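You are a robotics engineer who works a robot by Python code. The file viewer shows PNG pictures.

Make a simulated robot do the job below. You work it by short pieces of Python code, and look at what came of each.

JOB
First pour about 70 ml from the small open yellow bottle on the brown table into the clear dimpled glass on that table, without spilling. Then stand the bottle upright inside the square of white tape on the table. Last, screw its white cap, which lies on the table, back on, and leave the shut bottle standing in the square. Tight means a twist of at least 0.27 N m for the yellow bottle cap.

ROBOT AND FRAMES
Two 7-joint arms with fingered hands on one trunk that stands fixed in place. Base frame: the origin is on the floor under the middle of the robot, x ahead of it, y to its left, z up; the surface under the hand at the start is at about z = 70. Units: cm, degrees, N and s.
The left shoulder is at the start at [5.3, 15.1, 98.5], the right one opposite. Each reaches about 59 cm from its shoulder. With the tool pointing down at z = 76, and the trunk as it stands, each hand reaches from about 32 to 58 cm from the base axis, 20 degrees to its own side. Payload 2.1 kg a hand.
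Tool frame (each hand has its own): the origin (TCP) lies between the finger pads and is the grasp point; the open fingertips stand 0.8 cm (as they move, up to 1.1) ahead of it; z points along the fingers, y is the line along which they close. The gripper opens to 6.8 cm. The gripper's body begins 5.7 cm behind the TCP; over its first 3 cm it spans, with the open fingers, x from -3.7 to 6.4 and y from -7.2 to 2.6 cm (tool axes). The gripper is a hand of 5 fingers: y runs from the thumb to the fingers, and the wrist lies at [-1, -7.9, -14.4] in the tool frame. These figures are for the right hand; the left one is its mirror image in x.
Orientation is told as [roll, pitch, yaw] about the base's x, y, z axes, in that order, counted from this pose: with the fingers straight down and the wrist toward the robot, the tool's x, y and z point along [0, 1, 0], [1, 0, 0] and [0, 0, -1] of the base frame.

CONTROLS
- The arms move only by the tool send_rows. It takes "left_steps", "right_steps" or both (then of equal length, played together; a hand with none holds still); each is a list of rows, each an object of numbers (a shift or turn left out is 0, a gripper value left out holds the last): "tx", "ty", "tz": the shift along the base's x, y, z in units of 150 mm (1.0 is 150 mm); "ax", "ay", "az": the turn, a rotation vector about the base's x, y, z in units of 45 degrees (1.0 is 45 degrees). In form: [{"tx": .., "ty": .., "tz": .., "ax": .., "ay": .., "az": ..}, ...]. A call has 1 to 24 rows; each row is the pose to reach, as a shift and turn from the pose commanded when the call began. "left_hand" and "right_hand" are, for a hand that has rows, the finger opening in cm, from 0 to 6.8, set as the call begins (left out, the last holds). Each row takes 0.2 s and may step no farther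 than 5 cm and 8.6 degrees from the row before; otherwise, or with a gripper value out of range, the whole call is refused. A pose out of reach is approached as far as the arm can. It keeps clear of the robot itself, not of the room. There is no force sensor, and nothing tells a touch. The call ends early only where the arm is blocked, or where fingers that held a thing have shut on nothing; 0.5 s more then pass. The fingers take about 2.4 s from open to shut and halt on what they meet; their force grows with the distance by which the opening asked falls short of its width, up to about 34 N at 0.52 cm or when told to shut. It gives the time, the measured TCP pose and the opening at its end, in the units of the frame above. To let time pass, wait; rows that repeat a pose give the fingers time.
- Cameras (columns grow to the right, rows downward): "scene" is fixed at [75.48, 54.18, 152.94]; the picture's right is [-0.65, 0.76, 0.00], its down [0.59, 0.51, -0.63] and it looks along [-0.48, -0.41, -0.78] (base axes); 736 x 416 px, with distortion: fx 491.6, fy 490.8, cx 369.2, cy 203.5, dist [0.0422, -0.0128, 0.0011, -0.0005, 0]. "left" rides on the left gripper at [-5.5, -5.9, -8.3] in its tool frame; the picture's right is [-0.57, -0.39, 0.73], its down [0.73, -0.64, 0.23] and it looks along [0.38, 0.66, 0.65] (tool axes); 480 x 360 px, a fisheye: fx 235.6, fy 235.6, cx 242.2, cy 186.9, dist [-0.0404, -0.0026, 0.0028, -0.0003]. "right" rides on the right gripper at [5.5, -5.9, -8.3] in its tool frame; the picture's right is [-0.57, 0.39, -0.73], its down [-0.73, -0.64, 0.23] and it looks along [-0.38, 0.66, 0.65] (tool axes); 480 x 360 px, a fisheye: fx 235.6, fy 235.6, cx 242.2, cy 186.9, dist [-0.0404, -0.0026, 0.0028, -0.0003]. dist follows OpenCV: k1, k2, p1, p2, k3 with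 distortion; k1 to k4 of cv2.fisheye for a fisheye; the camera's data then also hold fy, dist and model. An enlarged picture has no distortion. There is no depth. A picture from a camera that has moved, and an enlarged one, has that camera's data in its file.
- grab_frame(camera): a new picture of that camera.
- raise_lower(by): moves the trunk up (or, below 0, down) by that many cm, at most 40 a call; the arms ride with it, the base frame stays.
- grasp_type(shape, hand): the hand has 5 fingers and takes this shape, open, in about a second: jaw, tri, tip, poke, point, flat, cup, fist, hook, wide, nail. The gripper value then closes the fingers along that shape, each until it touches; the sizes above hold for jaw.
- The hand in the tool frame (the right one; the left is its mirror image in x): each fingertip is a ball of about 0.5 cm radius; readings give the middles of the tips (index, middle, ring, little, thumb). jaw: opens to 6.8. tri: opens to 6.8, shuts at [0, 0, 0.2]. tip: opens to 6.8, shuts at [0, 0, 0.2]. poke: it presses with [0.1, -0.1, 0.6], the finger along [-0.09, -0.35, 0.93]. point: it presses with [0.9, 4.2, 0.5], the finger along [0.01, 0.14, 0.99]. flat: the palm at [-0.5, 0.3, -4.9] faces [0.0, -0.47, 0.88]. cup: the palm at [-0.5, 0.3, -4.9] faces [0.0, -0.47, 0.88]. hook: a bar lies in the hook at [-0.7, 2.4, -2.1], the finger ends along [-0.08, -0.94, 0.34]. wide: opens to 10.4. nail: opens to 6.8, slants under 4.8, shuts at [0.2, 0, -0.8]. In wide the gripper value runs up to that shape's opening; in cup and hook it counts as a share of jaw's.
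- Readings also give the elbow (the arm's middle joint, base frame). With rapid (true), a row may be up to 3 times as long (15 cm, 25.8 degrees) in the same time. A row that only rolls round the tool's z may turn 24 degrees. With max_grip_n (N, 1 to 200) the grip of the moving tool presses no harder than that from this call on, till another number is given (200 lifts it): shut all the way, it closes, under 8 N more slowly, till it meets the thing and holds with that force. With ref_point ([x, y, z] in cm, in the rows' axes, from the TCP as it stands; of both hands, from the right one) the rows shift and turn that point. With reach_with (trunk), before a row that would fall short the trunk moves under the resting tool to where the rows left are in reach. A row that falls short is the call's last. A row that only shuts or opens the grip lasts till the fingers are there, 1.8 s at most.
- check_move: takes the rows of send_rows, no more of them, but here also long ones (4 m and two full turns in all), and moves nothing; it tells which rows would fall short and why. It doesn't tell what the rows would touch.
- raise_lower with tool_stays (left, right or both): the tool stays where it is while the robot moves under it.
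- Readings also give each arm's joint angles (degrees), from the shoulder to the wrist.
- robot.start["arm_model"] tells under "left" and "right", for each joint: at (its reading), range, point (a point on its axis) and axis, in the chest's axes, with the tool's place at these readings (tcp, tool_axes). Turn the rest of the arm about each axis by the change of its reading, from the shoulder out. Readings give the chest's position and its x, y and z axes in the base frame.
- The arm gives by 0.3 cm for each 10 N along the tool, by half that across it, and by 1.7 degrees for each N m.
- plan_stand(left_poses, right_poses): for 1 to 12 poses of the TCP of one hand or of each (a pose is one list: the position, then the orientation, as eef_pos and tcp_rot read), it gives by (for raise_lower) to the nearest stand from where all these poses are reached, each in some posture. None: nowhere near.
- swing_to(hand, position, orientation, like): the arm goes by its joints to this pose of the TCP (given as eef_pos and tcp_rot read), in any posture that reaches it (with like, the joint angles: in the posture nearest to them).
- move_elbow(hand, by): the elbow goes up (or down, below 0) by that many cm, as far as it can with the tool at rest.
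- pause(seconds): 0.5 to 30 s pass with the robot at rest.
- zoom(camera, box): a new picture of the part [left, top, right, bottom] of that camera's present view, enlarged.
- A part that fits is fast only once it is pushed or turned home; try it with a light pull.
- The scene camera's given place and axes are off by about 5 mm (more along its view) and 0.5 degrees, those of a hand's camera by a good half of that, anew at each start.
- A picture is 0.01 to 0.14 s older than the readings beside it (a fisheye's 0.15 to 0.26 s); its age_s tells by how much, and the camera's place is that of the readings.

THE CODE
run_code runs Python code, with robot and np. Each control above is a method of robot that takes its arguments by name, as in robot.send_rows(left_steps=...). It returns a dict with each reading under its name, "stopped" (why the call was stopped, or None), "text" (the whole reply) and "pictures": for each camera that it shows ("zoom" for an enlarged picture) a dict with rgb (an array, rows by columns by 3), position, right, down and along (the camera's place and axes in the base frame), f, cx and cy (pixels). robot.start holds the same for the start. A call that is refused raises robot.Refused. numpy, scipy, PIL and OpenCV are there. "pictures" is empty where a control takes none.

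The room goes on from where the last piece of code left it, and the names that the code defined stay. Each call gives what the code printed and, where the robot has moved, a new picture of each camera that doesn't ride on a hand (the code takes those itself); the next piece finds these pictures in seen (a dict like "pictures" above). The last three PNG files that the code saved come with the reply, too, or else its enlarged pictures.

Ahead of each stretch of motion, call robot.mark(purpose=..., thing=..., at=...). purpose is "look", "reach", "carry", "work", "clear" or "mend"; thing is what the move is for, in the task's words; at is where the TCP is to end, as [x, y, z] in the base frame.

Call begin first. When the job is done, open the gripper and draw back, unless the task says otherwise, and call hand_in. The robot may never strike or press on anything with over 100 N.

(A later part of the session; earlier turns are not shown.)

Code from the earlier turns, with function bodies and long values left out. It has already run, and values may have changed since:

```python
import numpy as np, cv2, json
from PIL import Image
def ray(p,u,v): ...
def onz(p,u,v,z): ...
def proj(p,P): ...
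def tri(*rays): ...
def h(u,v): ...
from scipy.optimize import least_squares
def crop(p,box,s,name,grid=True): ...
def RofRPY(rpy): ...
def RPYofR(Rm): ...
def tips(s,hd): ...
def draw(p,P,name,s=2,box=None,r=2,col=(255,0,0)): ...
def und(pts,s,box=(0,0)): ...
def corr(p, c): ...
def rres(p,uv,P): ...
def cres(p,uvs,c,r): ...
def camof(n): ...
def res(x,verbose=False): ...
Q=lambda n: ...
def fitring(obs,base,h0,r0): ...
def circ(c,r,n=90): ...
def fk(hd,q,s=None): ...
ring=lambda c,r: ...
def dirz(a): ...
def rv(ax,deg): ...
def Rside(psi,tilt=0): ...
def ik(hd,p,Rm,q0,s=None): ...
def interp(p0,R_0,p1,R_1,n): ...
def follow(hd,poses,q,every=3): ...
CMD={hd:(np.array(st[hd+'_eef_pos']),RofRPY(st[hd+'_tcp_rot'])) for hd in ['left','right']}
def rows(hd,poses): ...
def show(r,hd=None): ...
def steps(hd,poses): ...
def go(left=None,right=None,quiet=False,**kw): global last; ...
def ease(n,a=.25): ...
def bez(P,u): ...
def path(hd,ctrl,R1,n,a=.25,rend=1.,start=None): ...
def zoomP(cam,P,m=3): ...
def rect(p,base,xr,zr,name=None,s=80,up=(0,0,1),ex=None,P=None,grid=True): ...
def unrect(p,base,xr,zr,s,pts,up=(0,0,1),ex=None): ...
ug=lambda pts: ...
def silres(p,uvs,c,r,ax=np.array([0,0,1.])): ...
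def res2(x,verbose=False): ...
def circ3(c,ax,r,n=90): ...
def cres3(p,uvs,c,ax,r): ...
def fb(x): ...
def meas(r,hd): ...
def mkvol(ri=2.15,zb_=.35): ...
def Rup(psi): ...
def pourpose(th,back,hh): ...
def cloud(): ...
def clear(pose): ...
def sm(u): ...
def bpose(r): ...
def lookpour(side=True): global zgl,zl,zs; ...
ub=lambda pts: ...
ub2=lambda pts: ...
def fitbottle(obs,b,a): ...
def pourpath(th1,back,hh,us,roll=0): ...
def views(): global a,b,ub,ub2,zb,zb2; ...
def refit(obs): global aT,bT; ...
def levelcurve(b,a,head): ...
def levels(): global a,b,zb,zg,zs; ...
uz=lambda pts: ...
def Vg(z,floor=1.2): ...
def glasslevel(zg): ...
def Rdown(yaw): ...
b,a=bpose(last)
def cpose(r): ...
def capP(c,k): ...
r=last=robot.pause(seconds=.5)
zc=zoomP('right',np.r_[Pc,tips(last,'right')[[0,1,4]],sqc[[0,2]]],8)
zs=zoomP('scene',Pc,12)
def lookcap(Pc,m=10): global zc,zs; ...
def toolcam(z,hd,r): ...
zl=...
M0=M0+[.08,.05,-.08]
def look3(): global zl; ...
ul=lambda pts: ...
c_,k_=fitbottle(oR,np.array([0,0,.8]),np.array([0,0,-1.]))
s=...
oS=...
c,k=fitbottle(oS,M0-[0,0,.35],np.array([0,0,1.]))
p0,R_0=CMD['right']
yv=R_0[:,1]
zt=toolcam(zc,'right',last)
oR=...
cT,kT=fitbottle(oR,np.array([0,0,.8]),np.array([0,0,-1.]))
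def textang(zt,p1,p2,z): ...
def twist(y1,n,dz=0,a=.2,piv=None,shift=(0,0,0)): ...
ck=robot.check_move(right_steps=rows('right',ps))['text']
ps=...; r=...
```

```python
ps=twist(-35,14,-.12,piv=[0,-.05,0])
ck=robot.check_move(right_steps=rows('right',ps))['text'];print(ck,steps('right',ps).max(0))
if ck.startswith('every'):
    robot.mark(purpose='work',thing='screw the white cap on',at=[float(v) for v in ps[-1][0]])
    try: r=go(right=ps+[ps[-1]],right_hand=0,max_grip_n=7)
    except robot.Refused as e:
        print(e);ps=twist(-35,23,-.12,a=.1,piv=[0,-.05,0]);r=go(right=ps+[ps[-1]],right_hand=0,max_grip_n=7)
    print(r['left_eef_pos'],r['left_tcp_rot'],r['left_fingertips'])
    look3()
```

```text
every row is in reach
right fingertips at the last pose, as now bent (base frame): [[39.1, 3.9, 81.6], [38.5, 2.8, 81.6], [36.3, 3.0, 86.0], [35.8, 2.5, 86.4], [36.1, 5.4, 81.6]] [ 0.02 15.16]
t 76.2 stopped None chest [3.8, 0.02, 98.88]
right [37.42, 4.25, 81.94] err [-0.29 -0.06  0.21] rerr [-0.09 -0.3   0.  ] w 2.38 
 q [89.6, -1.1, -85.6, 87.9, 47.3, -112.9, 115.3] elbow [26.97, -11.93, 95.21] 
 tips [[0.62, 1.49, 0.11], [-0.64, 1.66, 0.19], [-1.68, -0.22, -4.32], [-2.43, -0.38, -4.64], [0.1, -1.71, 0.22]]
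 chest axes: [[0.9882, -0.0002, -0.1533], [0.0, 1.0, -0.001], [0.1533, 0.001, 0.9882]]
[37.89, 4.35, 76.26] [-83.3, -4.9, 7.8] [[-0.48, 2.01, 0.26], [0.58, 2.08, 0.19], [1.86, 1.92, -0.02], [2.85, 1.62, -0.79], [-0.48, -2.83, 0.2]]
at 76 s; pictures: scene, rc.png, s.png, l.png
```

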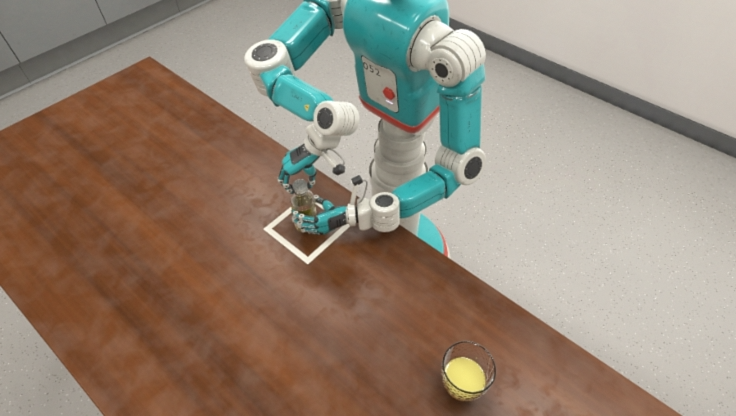

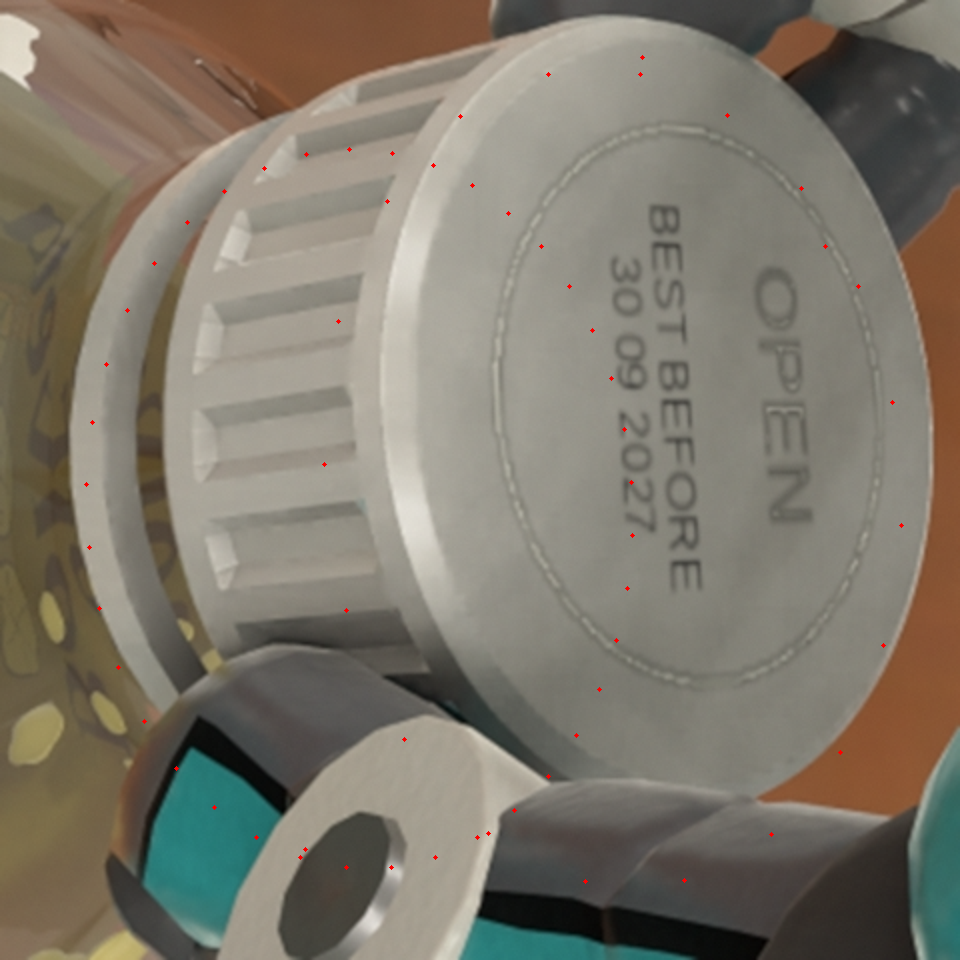

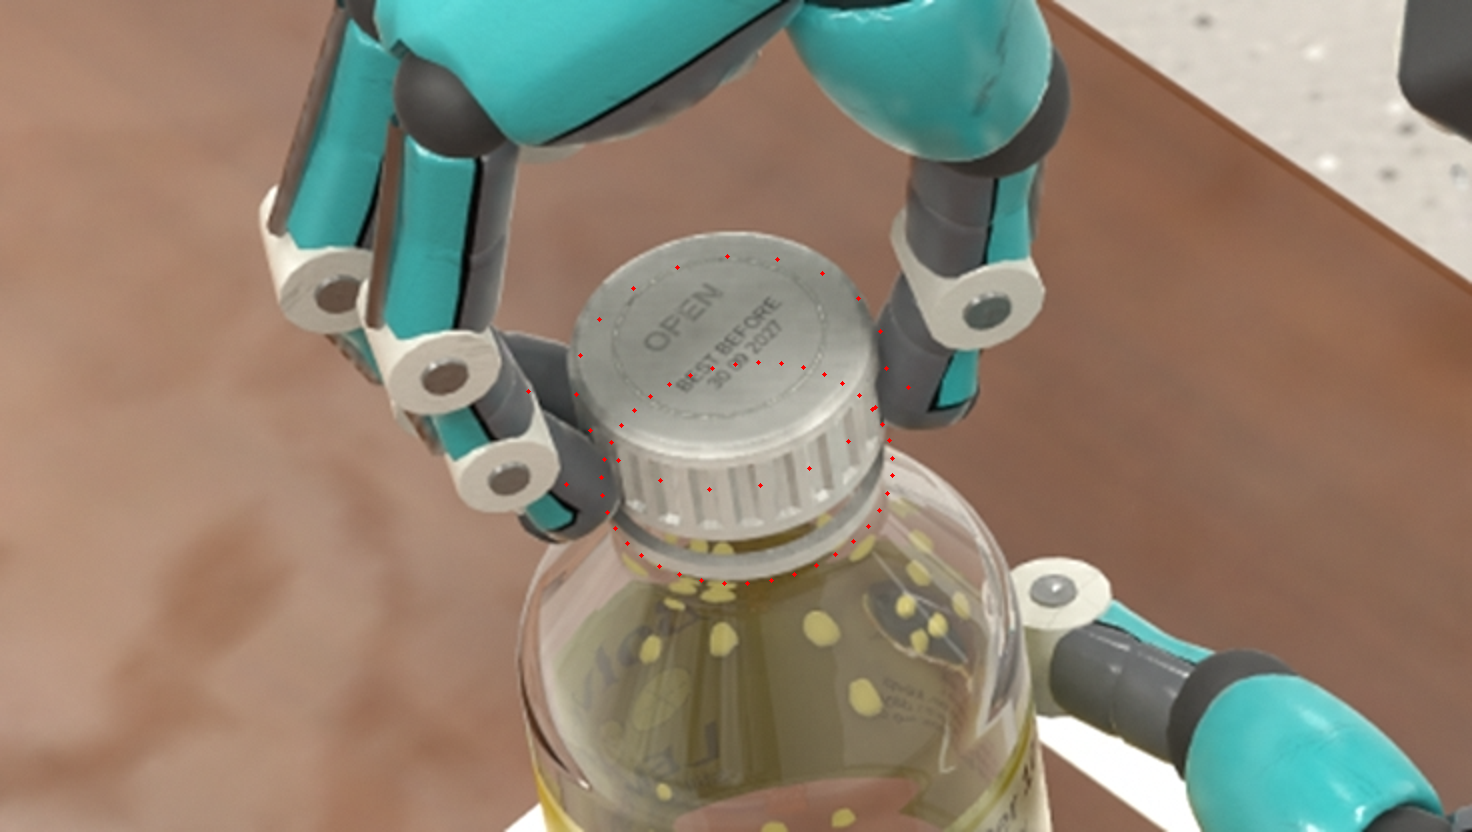

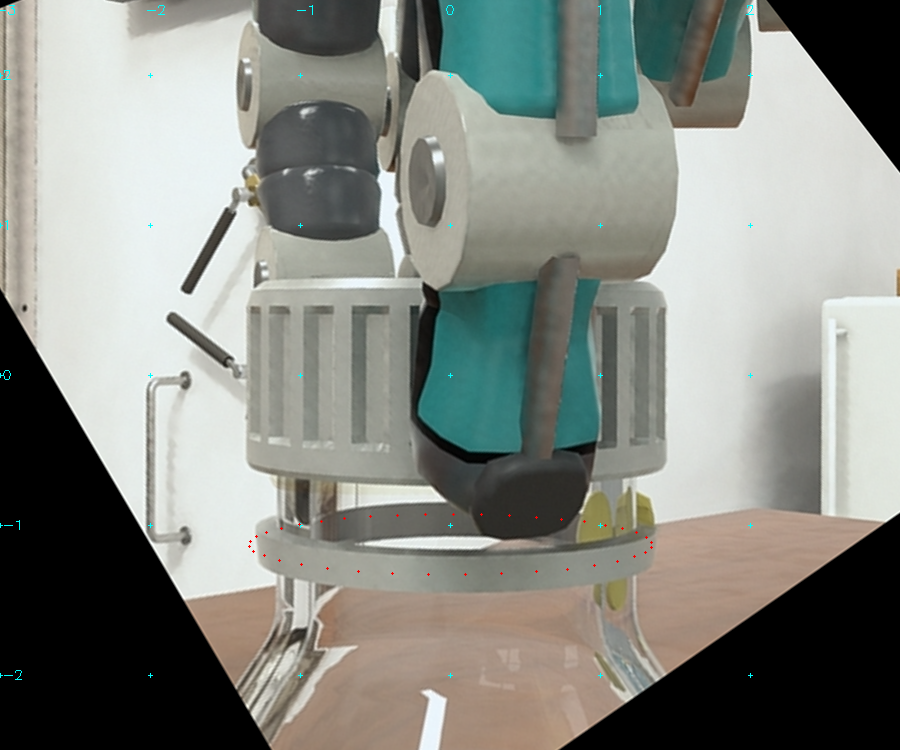

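```python
def regrip(y1,dz,F_):
    ps=[CMD['right']]+twist(y1,10,dz,piv=[0,-.05,0])
    ck=robot.check_move(right_steps=rows('right',ps))['text'];print(ck.split('\n')[0],steps('right',ps).max(0))
    assert ck.startswith('every')
    robot.mark(purpose='reach',thing='white cap: new grip for the next turn',at=[float(v) for v in ps[-1][0]])
    go(right=ps,right_hand=3.9,max_grip_n=F_)
    go(right=[CMD['right']],right_hand=0,max_grip_n=F_)
regrip(135,.3,22)
print(last['left_eef_pos'],last['left_tcp_rot'],last['left_fingertips'])
look3()
```

```text
every row is in reach [ 0.04 21.25]
t 79.4 stopped None chest [3.83, 0.14, 98.86]
right [37.5, 4.39, 82.15] err [-0.13  0.01  0.12] rerr [-0.21  0.21  0.1 ] w 3.85 
 q [91.5, 0.4, -79.2, 44.9, 114.4, -93.0, -89.7] elbow [27.19, -12.5, 96.34] 
 tips [[0.63, 2.42, 0.26], [-0.59, 2.37, 0.16], [-1.7, -0.53, -3.67], [-2.35, -0.55, -4.09], [0.1, -2.5, 0.2]]
 chest axes: [[0.9881, -0.0002, -0.154], [0.0001, 1.0, -0.001], [0.154, 0.001, 0.9881]]
t 80.9 stopped None chest [3.83, 0.12, 98.86]
right [37.52, 4.24, 82.09] err [-0.11 -0.14  0.06] rerr [-0.35  0.21 -0.  ] w 1.85 
 q [91.5, 0.5, -79.3, 45.1, 114.3, -92.9, -89.5] elbow [27.3, -12.6, 96.32] 
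 tips [[0.52, 1.61, 0.32], [-0.97, 1.4, 0.23], [-1.58, -0.43, -3.93], [-2.32, -0.47, -4.4], [0.09, -1.55, 0.32]]
 chest axes: [[0.9881, -0.0001, -0.1541], [0.0, 1.0, -0.0008], [0.1541, 0.0008, 0.9881]]
[38.01, 4.38, 76.24] [-83.4, -4.8, 7.8] [[-0.48, 2.01, 0.26], [0.58, 2.08, 0.19], [1.86, 1.92, -0.02], [2.85, 1.62, -0.79], [-0.43, -2.91, 0.21]]
at 81 s; pictures: scene, rc.png, s.png, l.png
```

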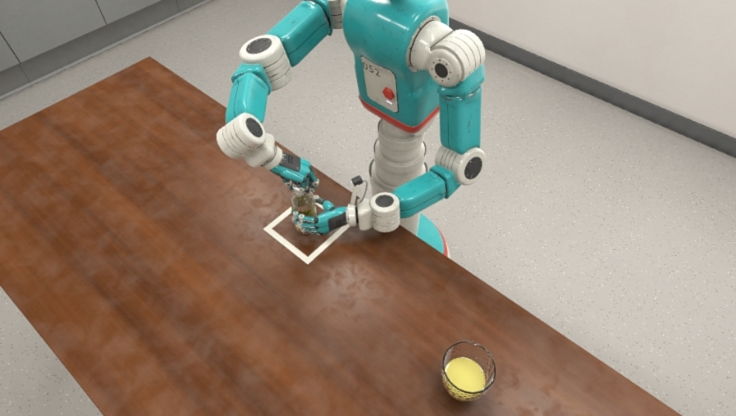

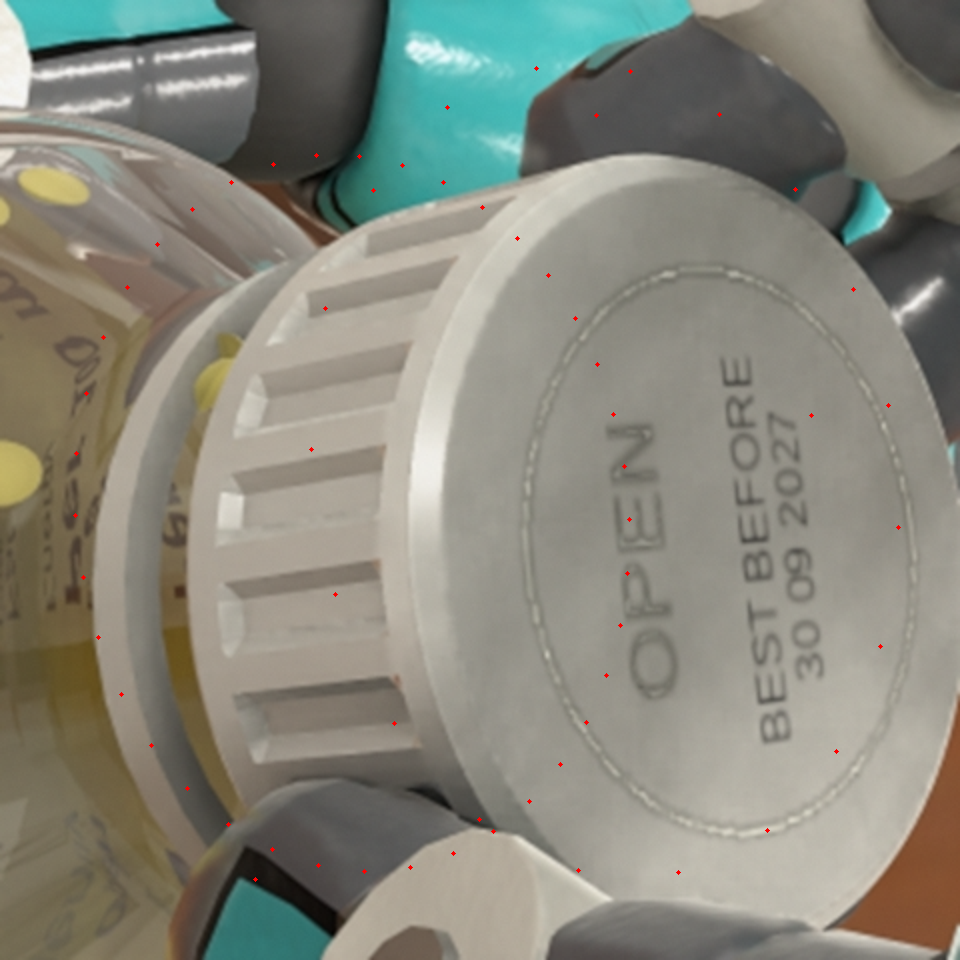

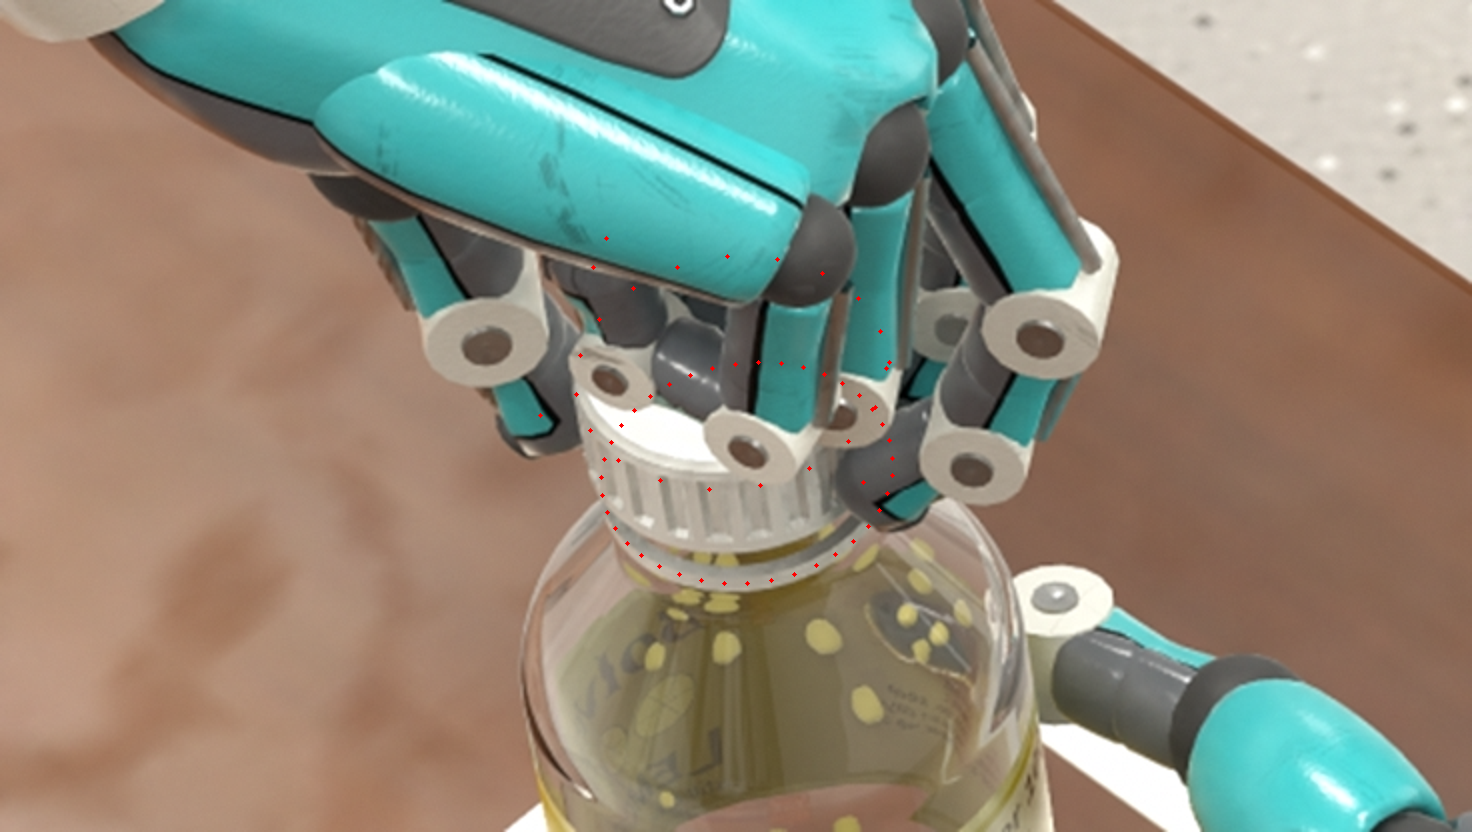

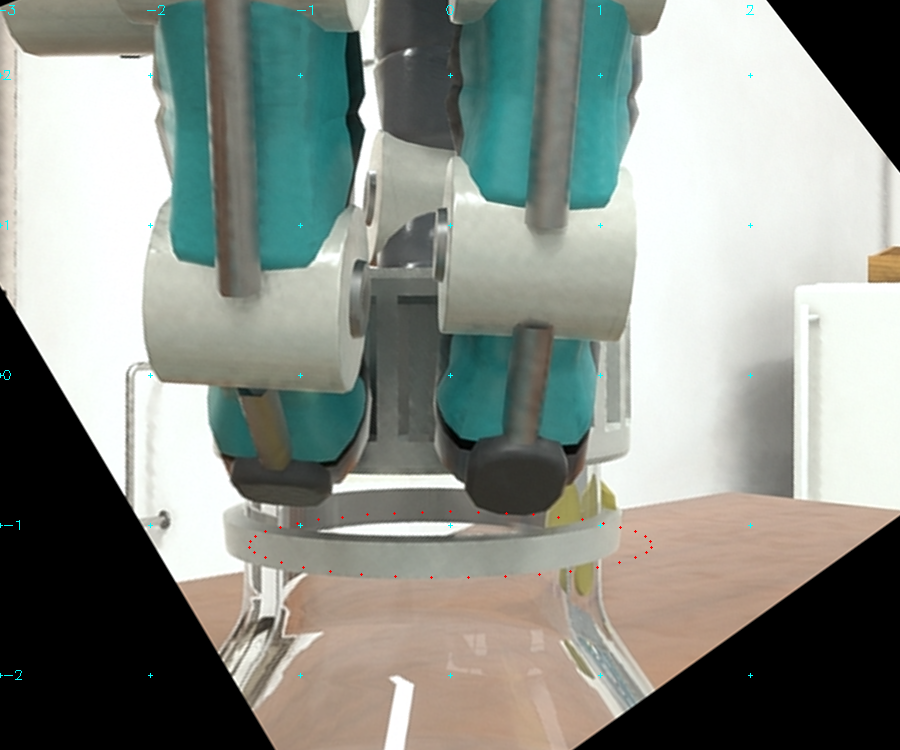

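```python
ps=twist(-35,14,-.15,piv=[0,-.05,0])
ck=robot.check_move(right_steps=rows('right',ps))['text'];print(ck)
if ck.startswith('every'):
    robot.mark(purpose='work',thing='screw the white cap on',at=[float(v) for v in ps[-1][0]])
    r=go(right=ps+[ps[-1]])
    print(r['left_eef_pos'],r['left_tcp_rot'],r['left_fingertips'])
    look3()
```

```text
every row is in reach
right fingertips at the last pose, as now bent (base frame): [[39.1, 3.7, 81.6], [38.1, 2.6, 81.7], [36.2, 3.2, 85.9], [35.8, 2.6, 86.3], [36.3, 5.2, 81.7]]
t 84.4 stopped None chest [3.7, 0.05, 98.75]
right [37.45, 4.24, 81.86] err [-0.26 -0.07 -0.02] rerr [-0.15 -0.39  0.2 ] w 1.79 
 q [98.9, -1.3, -95.5, 88.0, 58.8, -105.2, 121.5] elbow [27.1, -12.16, 98.21] 
 tips [[0.23, 1.43, 0.24], [-0.62, 1.53, 0.26], [-1.68, -0.36, -4.34], [-2.4, -0.33, -4.64], [0.11, -1.7, 0.25]]
 chest axes: [[0.9881, 0.0, -0.1541], [-0.0001, 1.0, -0.001], [0.1541, 0.001, 0.9881]]
[37.8, 4.38, 76.38] [-83.4, -4.9, 7.7] [[-0.36, 1.87, 0.19], [0.71, 1.86, 0.14], [1.76, 1.79, 0.03], [2.95, 1.55, -0.79], [-0.27, -3.01, 0.19]]
at 84 s; pictures: scene, rc.png, s.png, l.png
```

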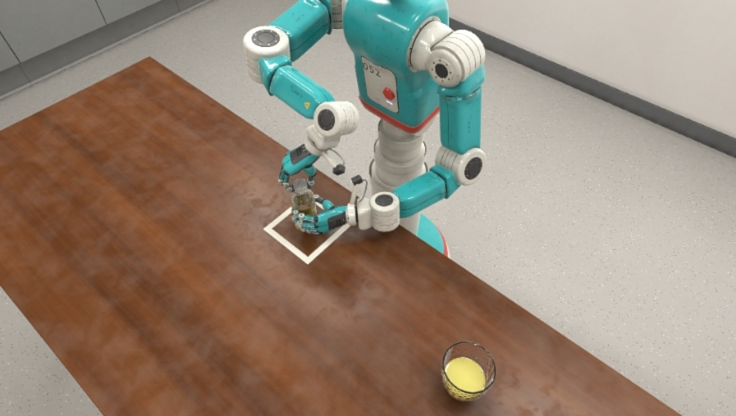

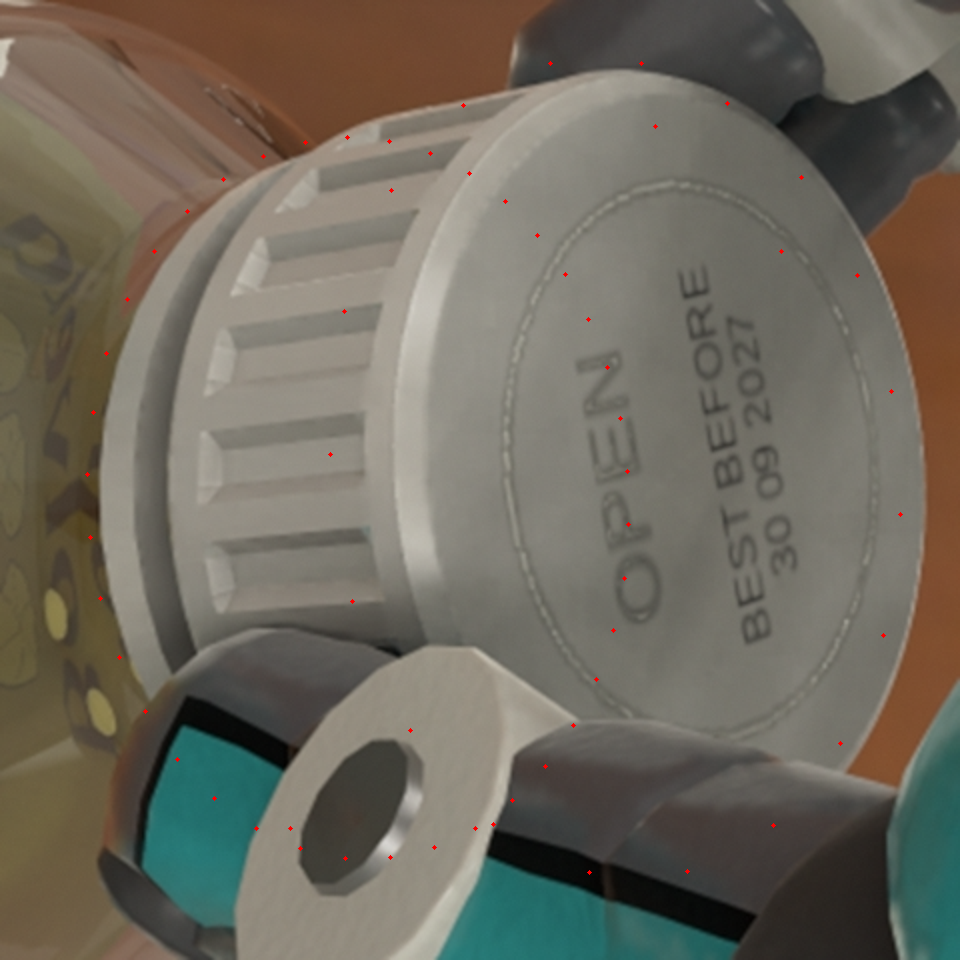

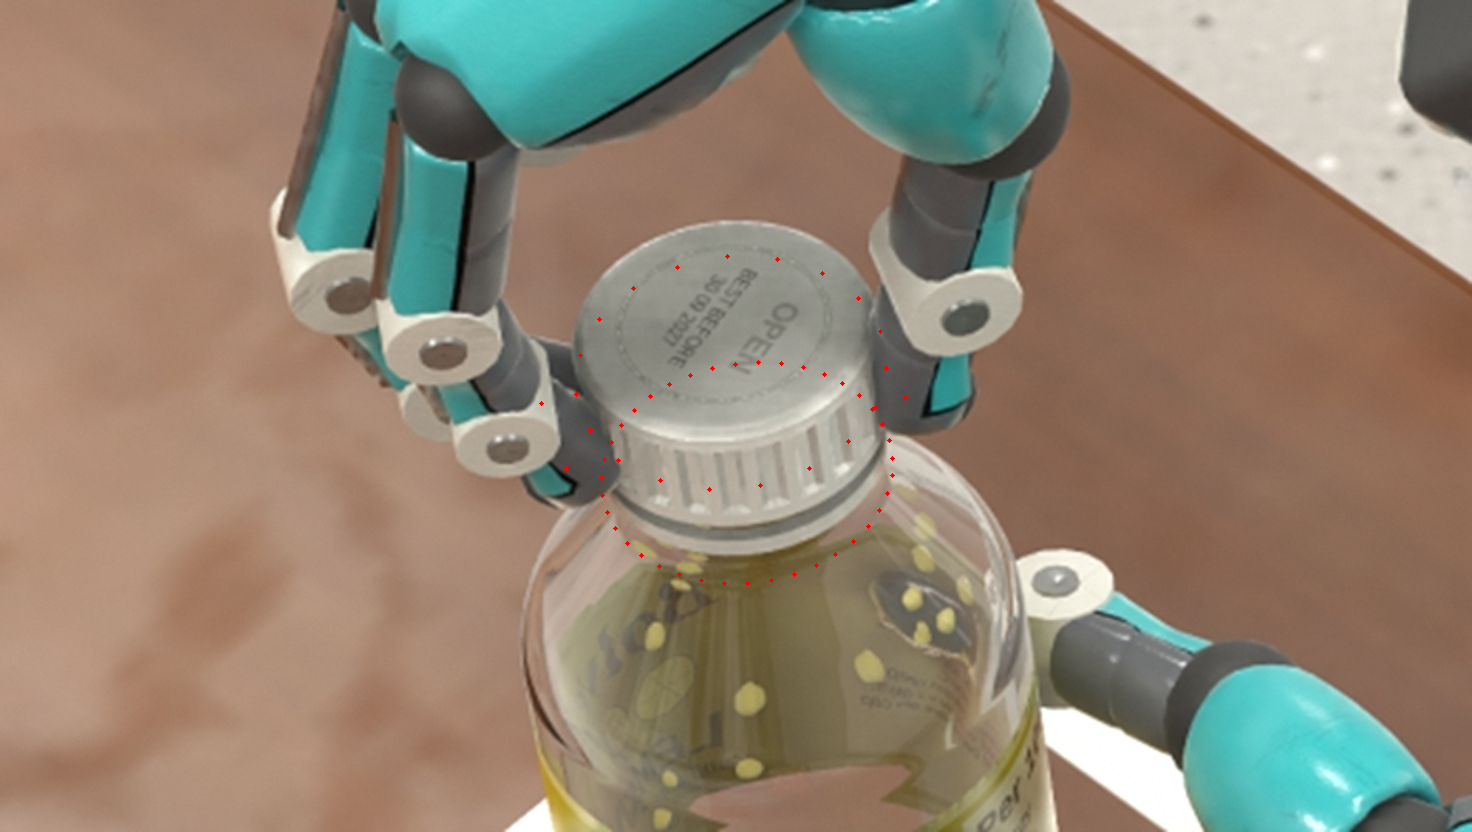

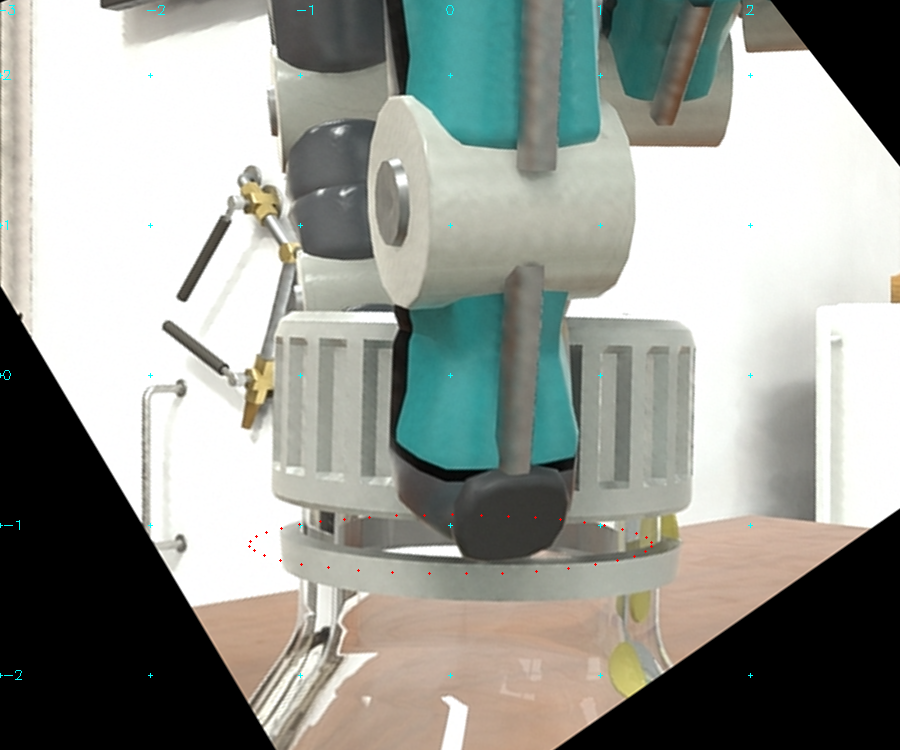

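```python
zt=toolcam(zc,'right',last);print('text',textang(zt,(758,644),(692,266),-.45))
views()
f1=robot.grab_frame(camera='left')['pictures']['left'];f2=robot.grab_frame(camera='right')['pictures']['right']
Image.fromarray(np.hstack([f1['rgb'],f2['rgb']])).resize((1600,600)).save('both.png')
P=np.r_[circ3(b+13*a,a,1.19,30),circ3(b,a,2.35,40)]
zs=zoomP('scene',P,6);draw(zs,P,'s.png',2,None,1)
Image.open('zb.png').save('zb_.png')
```

```text
text 40.60984377827827
at 84 s; pictures: both.png, s.png, zb_.png
```

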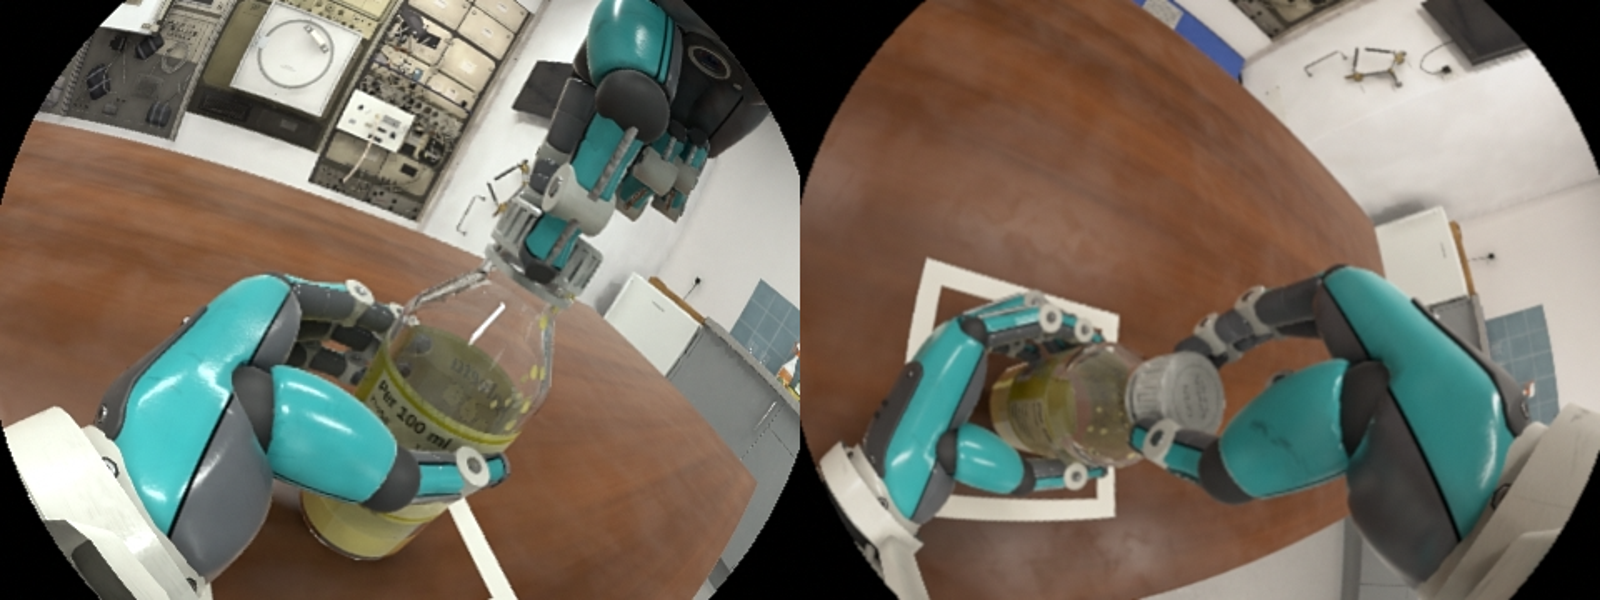

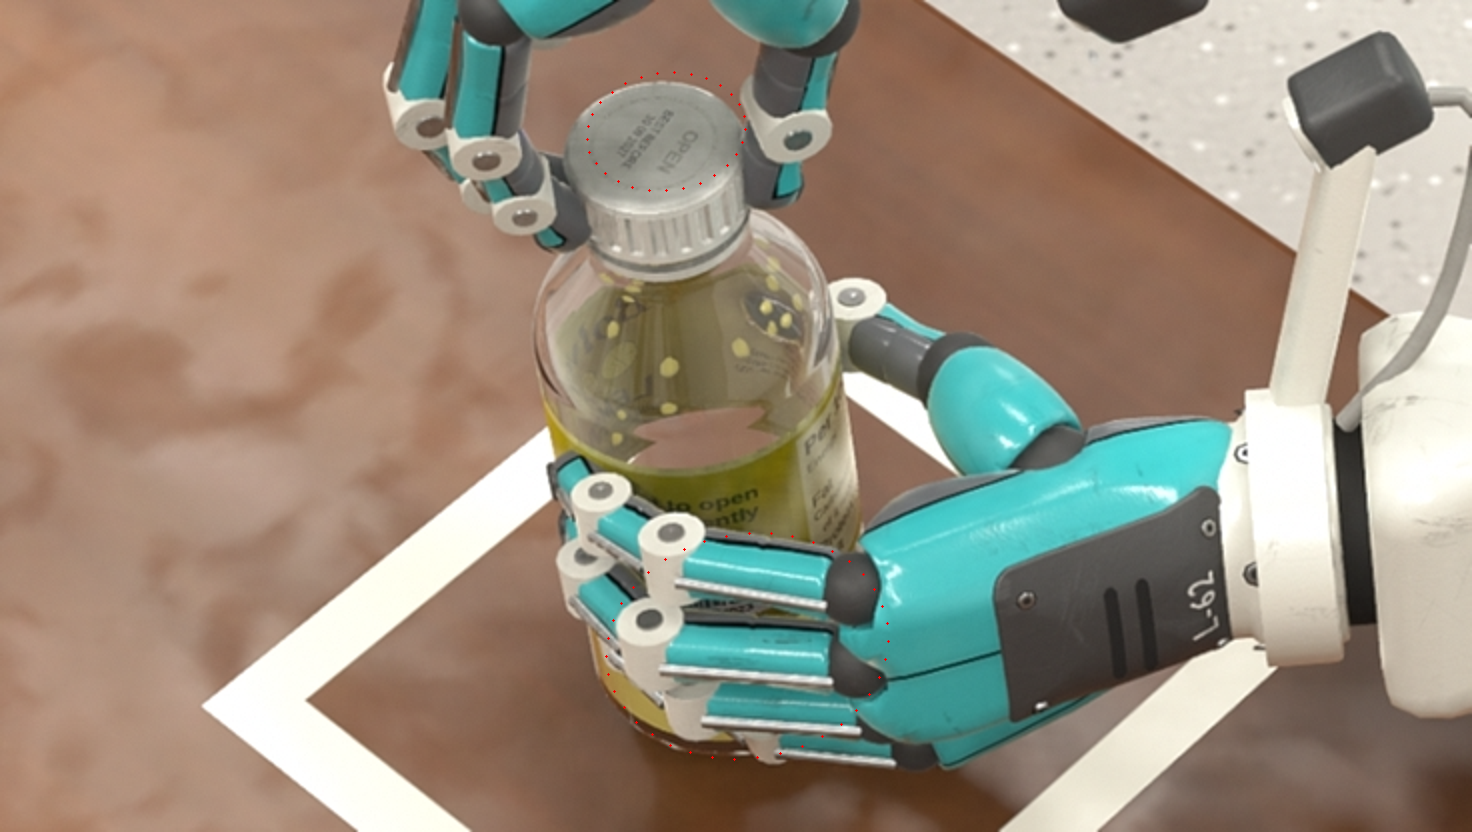

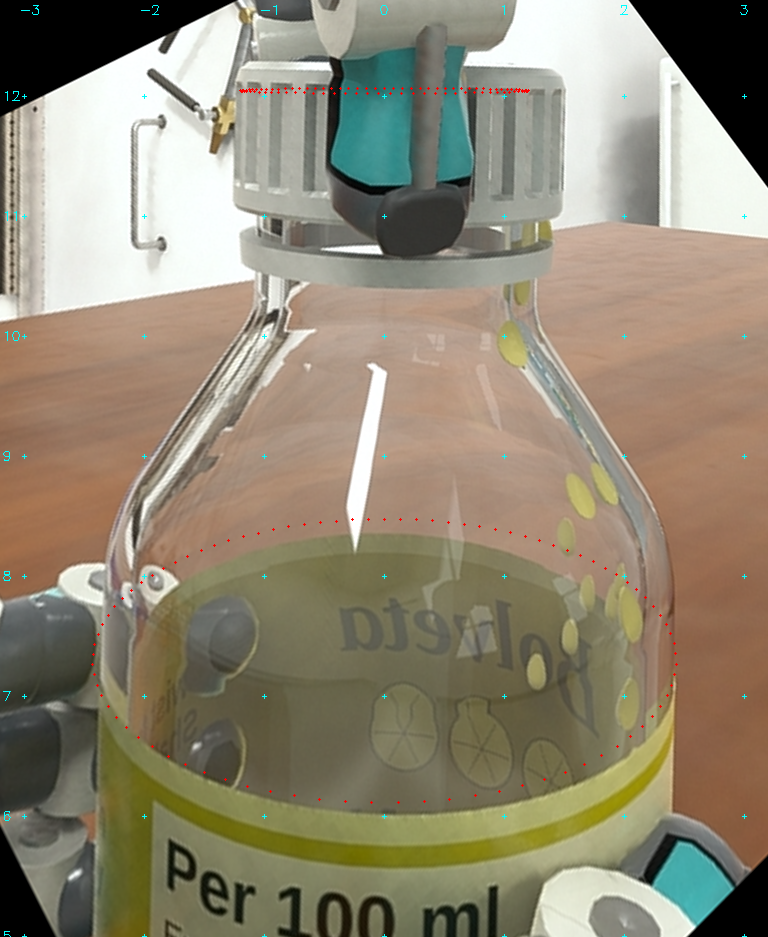

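```python
def regrip(y1,dz,F_,shift=(0,0,0),n=10):
    ps=[CMD['right']]+twist(y1,n,dz,piv=[0,-.05,0],shift=shift)
    ck=robot.check_move(right_steps=rows('right',ps))['text'];print(ck.split('\n')[0],steps('right',ps).max(0))
    assert ck.startswith('every')
    robot.mark(purpose='reach',thing='white cap: new grip for the next turn',at=[float(v) for v in ps[-1][0]])
    go(right=ps,right_hand=3.9,max_grip_n=F_)
    go(right=[CMD['right']],right_hand=0,max_grip_n=F_)
regrip(135,0,28,shift=(-.1,-.04,0))
zc0=zoomP('right',np.r_[circ(M0-[0,0,1.1],1.33,40),circ(M0+[0,0,.3],1.4,20),tips(last,'right')[[0,1,4]]],4);st_c0=last
ps=twist(-35,14,-.1,piv=[0,-.05,0],shift=(.1,.04,0))
ck=robot.check_move(right_steps=rows('right',ps))['text'];print(ck)
if ck.startswith('every') and last['right_gripper_width']>1.3:
    robot.mark(purpose='work',thing='screw the white cap tight',at=[float(v) for v in ps[-1][0]])
    r=go(right=ps+[ps[-1]])
    print(r['left_eef_pos'],r['left_tcp_rot'],r['left_fingertips'])
look3()
Image.fromarray(np.hstack([zc0['rgb'],zc['rgb']])).resize((1920,960)).save('rc.png')
```

```text
every row is in reach [ 0.03 21.25]
t 87.7 stopped None chest [3.7, 0.02, 98.79]
right [37.24, 4.41, 81.87] err [-0.29  0.07 -0.01] rerr [0.07 0.35 0.2 ] w 3.95 
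 q [92.3, 1.0, -82.1, 45.7, 117.4, -91.5, -90.1] elbow [26.82, -13.07, 96.56] 
 tips [[0.53, 2.41, 0.29], [-0.54, 2.39, 0.28], [-1.7, -0.54, -3.68], [-2.45, -0.56, -4.0], [0.0, -2.57, 0.22]]
 chest axes: [[0.9881, -0.0002, -0.154], [0.0001, 1.0, -0.0007], [0.154, 0.0007, 0.9881]]
t 89.2 stopped None chest [3.72, 0.03, 98.79]
right [37.27, 4.4, 81.86] err [-0.26  0.06 -0.02] rerr [0.07 0.35 0.  ] w 1.88 
 q [92.4, 1.1, -82.2, 45.9, 117.3, -91.4, -89.9] elbow [27.03, -12.99, 96.48] 
 tips [[0.35, 1.5, 0.3], [-0.45, 1.52, 0.2], [-1.69, -0.52, -4.02], [-2.44, -0.46, -4.36], [0.07, -1.63, 0.18]]
 chest axes: [[0.988, -0.0001, -0.1541], [0.0, 1.0, -0.0008], [0.1541, 0.0008, 0.988]]
every row is in reach
right fingertips at the last pose, as now bent (base frame): [[39.0, 3.7, 81.5], [38.5, 3.0, 81.6], [36.1, 3.1, 85.8], [35.7, 2.6, 86.2], [36.2, 5.2, 81.6]]
t 92.4 stopped None chest [3.71, -0.01, 98.76]
right [37.45, 4.25, 81.9] err [-0.26 -0.06  0.12] rerr [-0.13 -0.89  0.5 ] w 1.29 
 q [100.7, -1.5, -98.2, 88.4, 60.6, -102.9, 122.9] elbow [27.31, -11.95, 99.25] 
 tips [[0.58, 0.49, 0.04], [-0.27, 1.61, 0.15], [-1.66, -0.31, -4.33], [-2.44, -0.3, -4.63], [-1.74, -1.07, -0.34]]
 chest axes: [[0.9881, -0.0002, -0.1538], [0.0, 1.0, -0.0008], [0.1538, 0.0008, 0.9881]]
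[37.73, 4.03, 76.31] [-83.3, -4.9, 7.0] [[-0.45, 1.88, 0.25], [0.71, 1.86, 0.14], [1.73, 1.85, -0.01], [2.93, 1.67, -0.78], [-0.27, -3.01, 0.19]]
at 92 s; pictures: scene, s.png, l.png, rc.png
```

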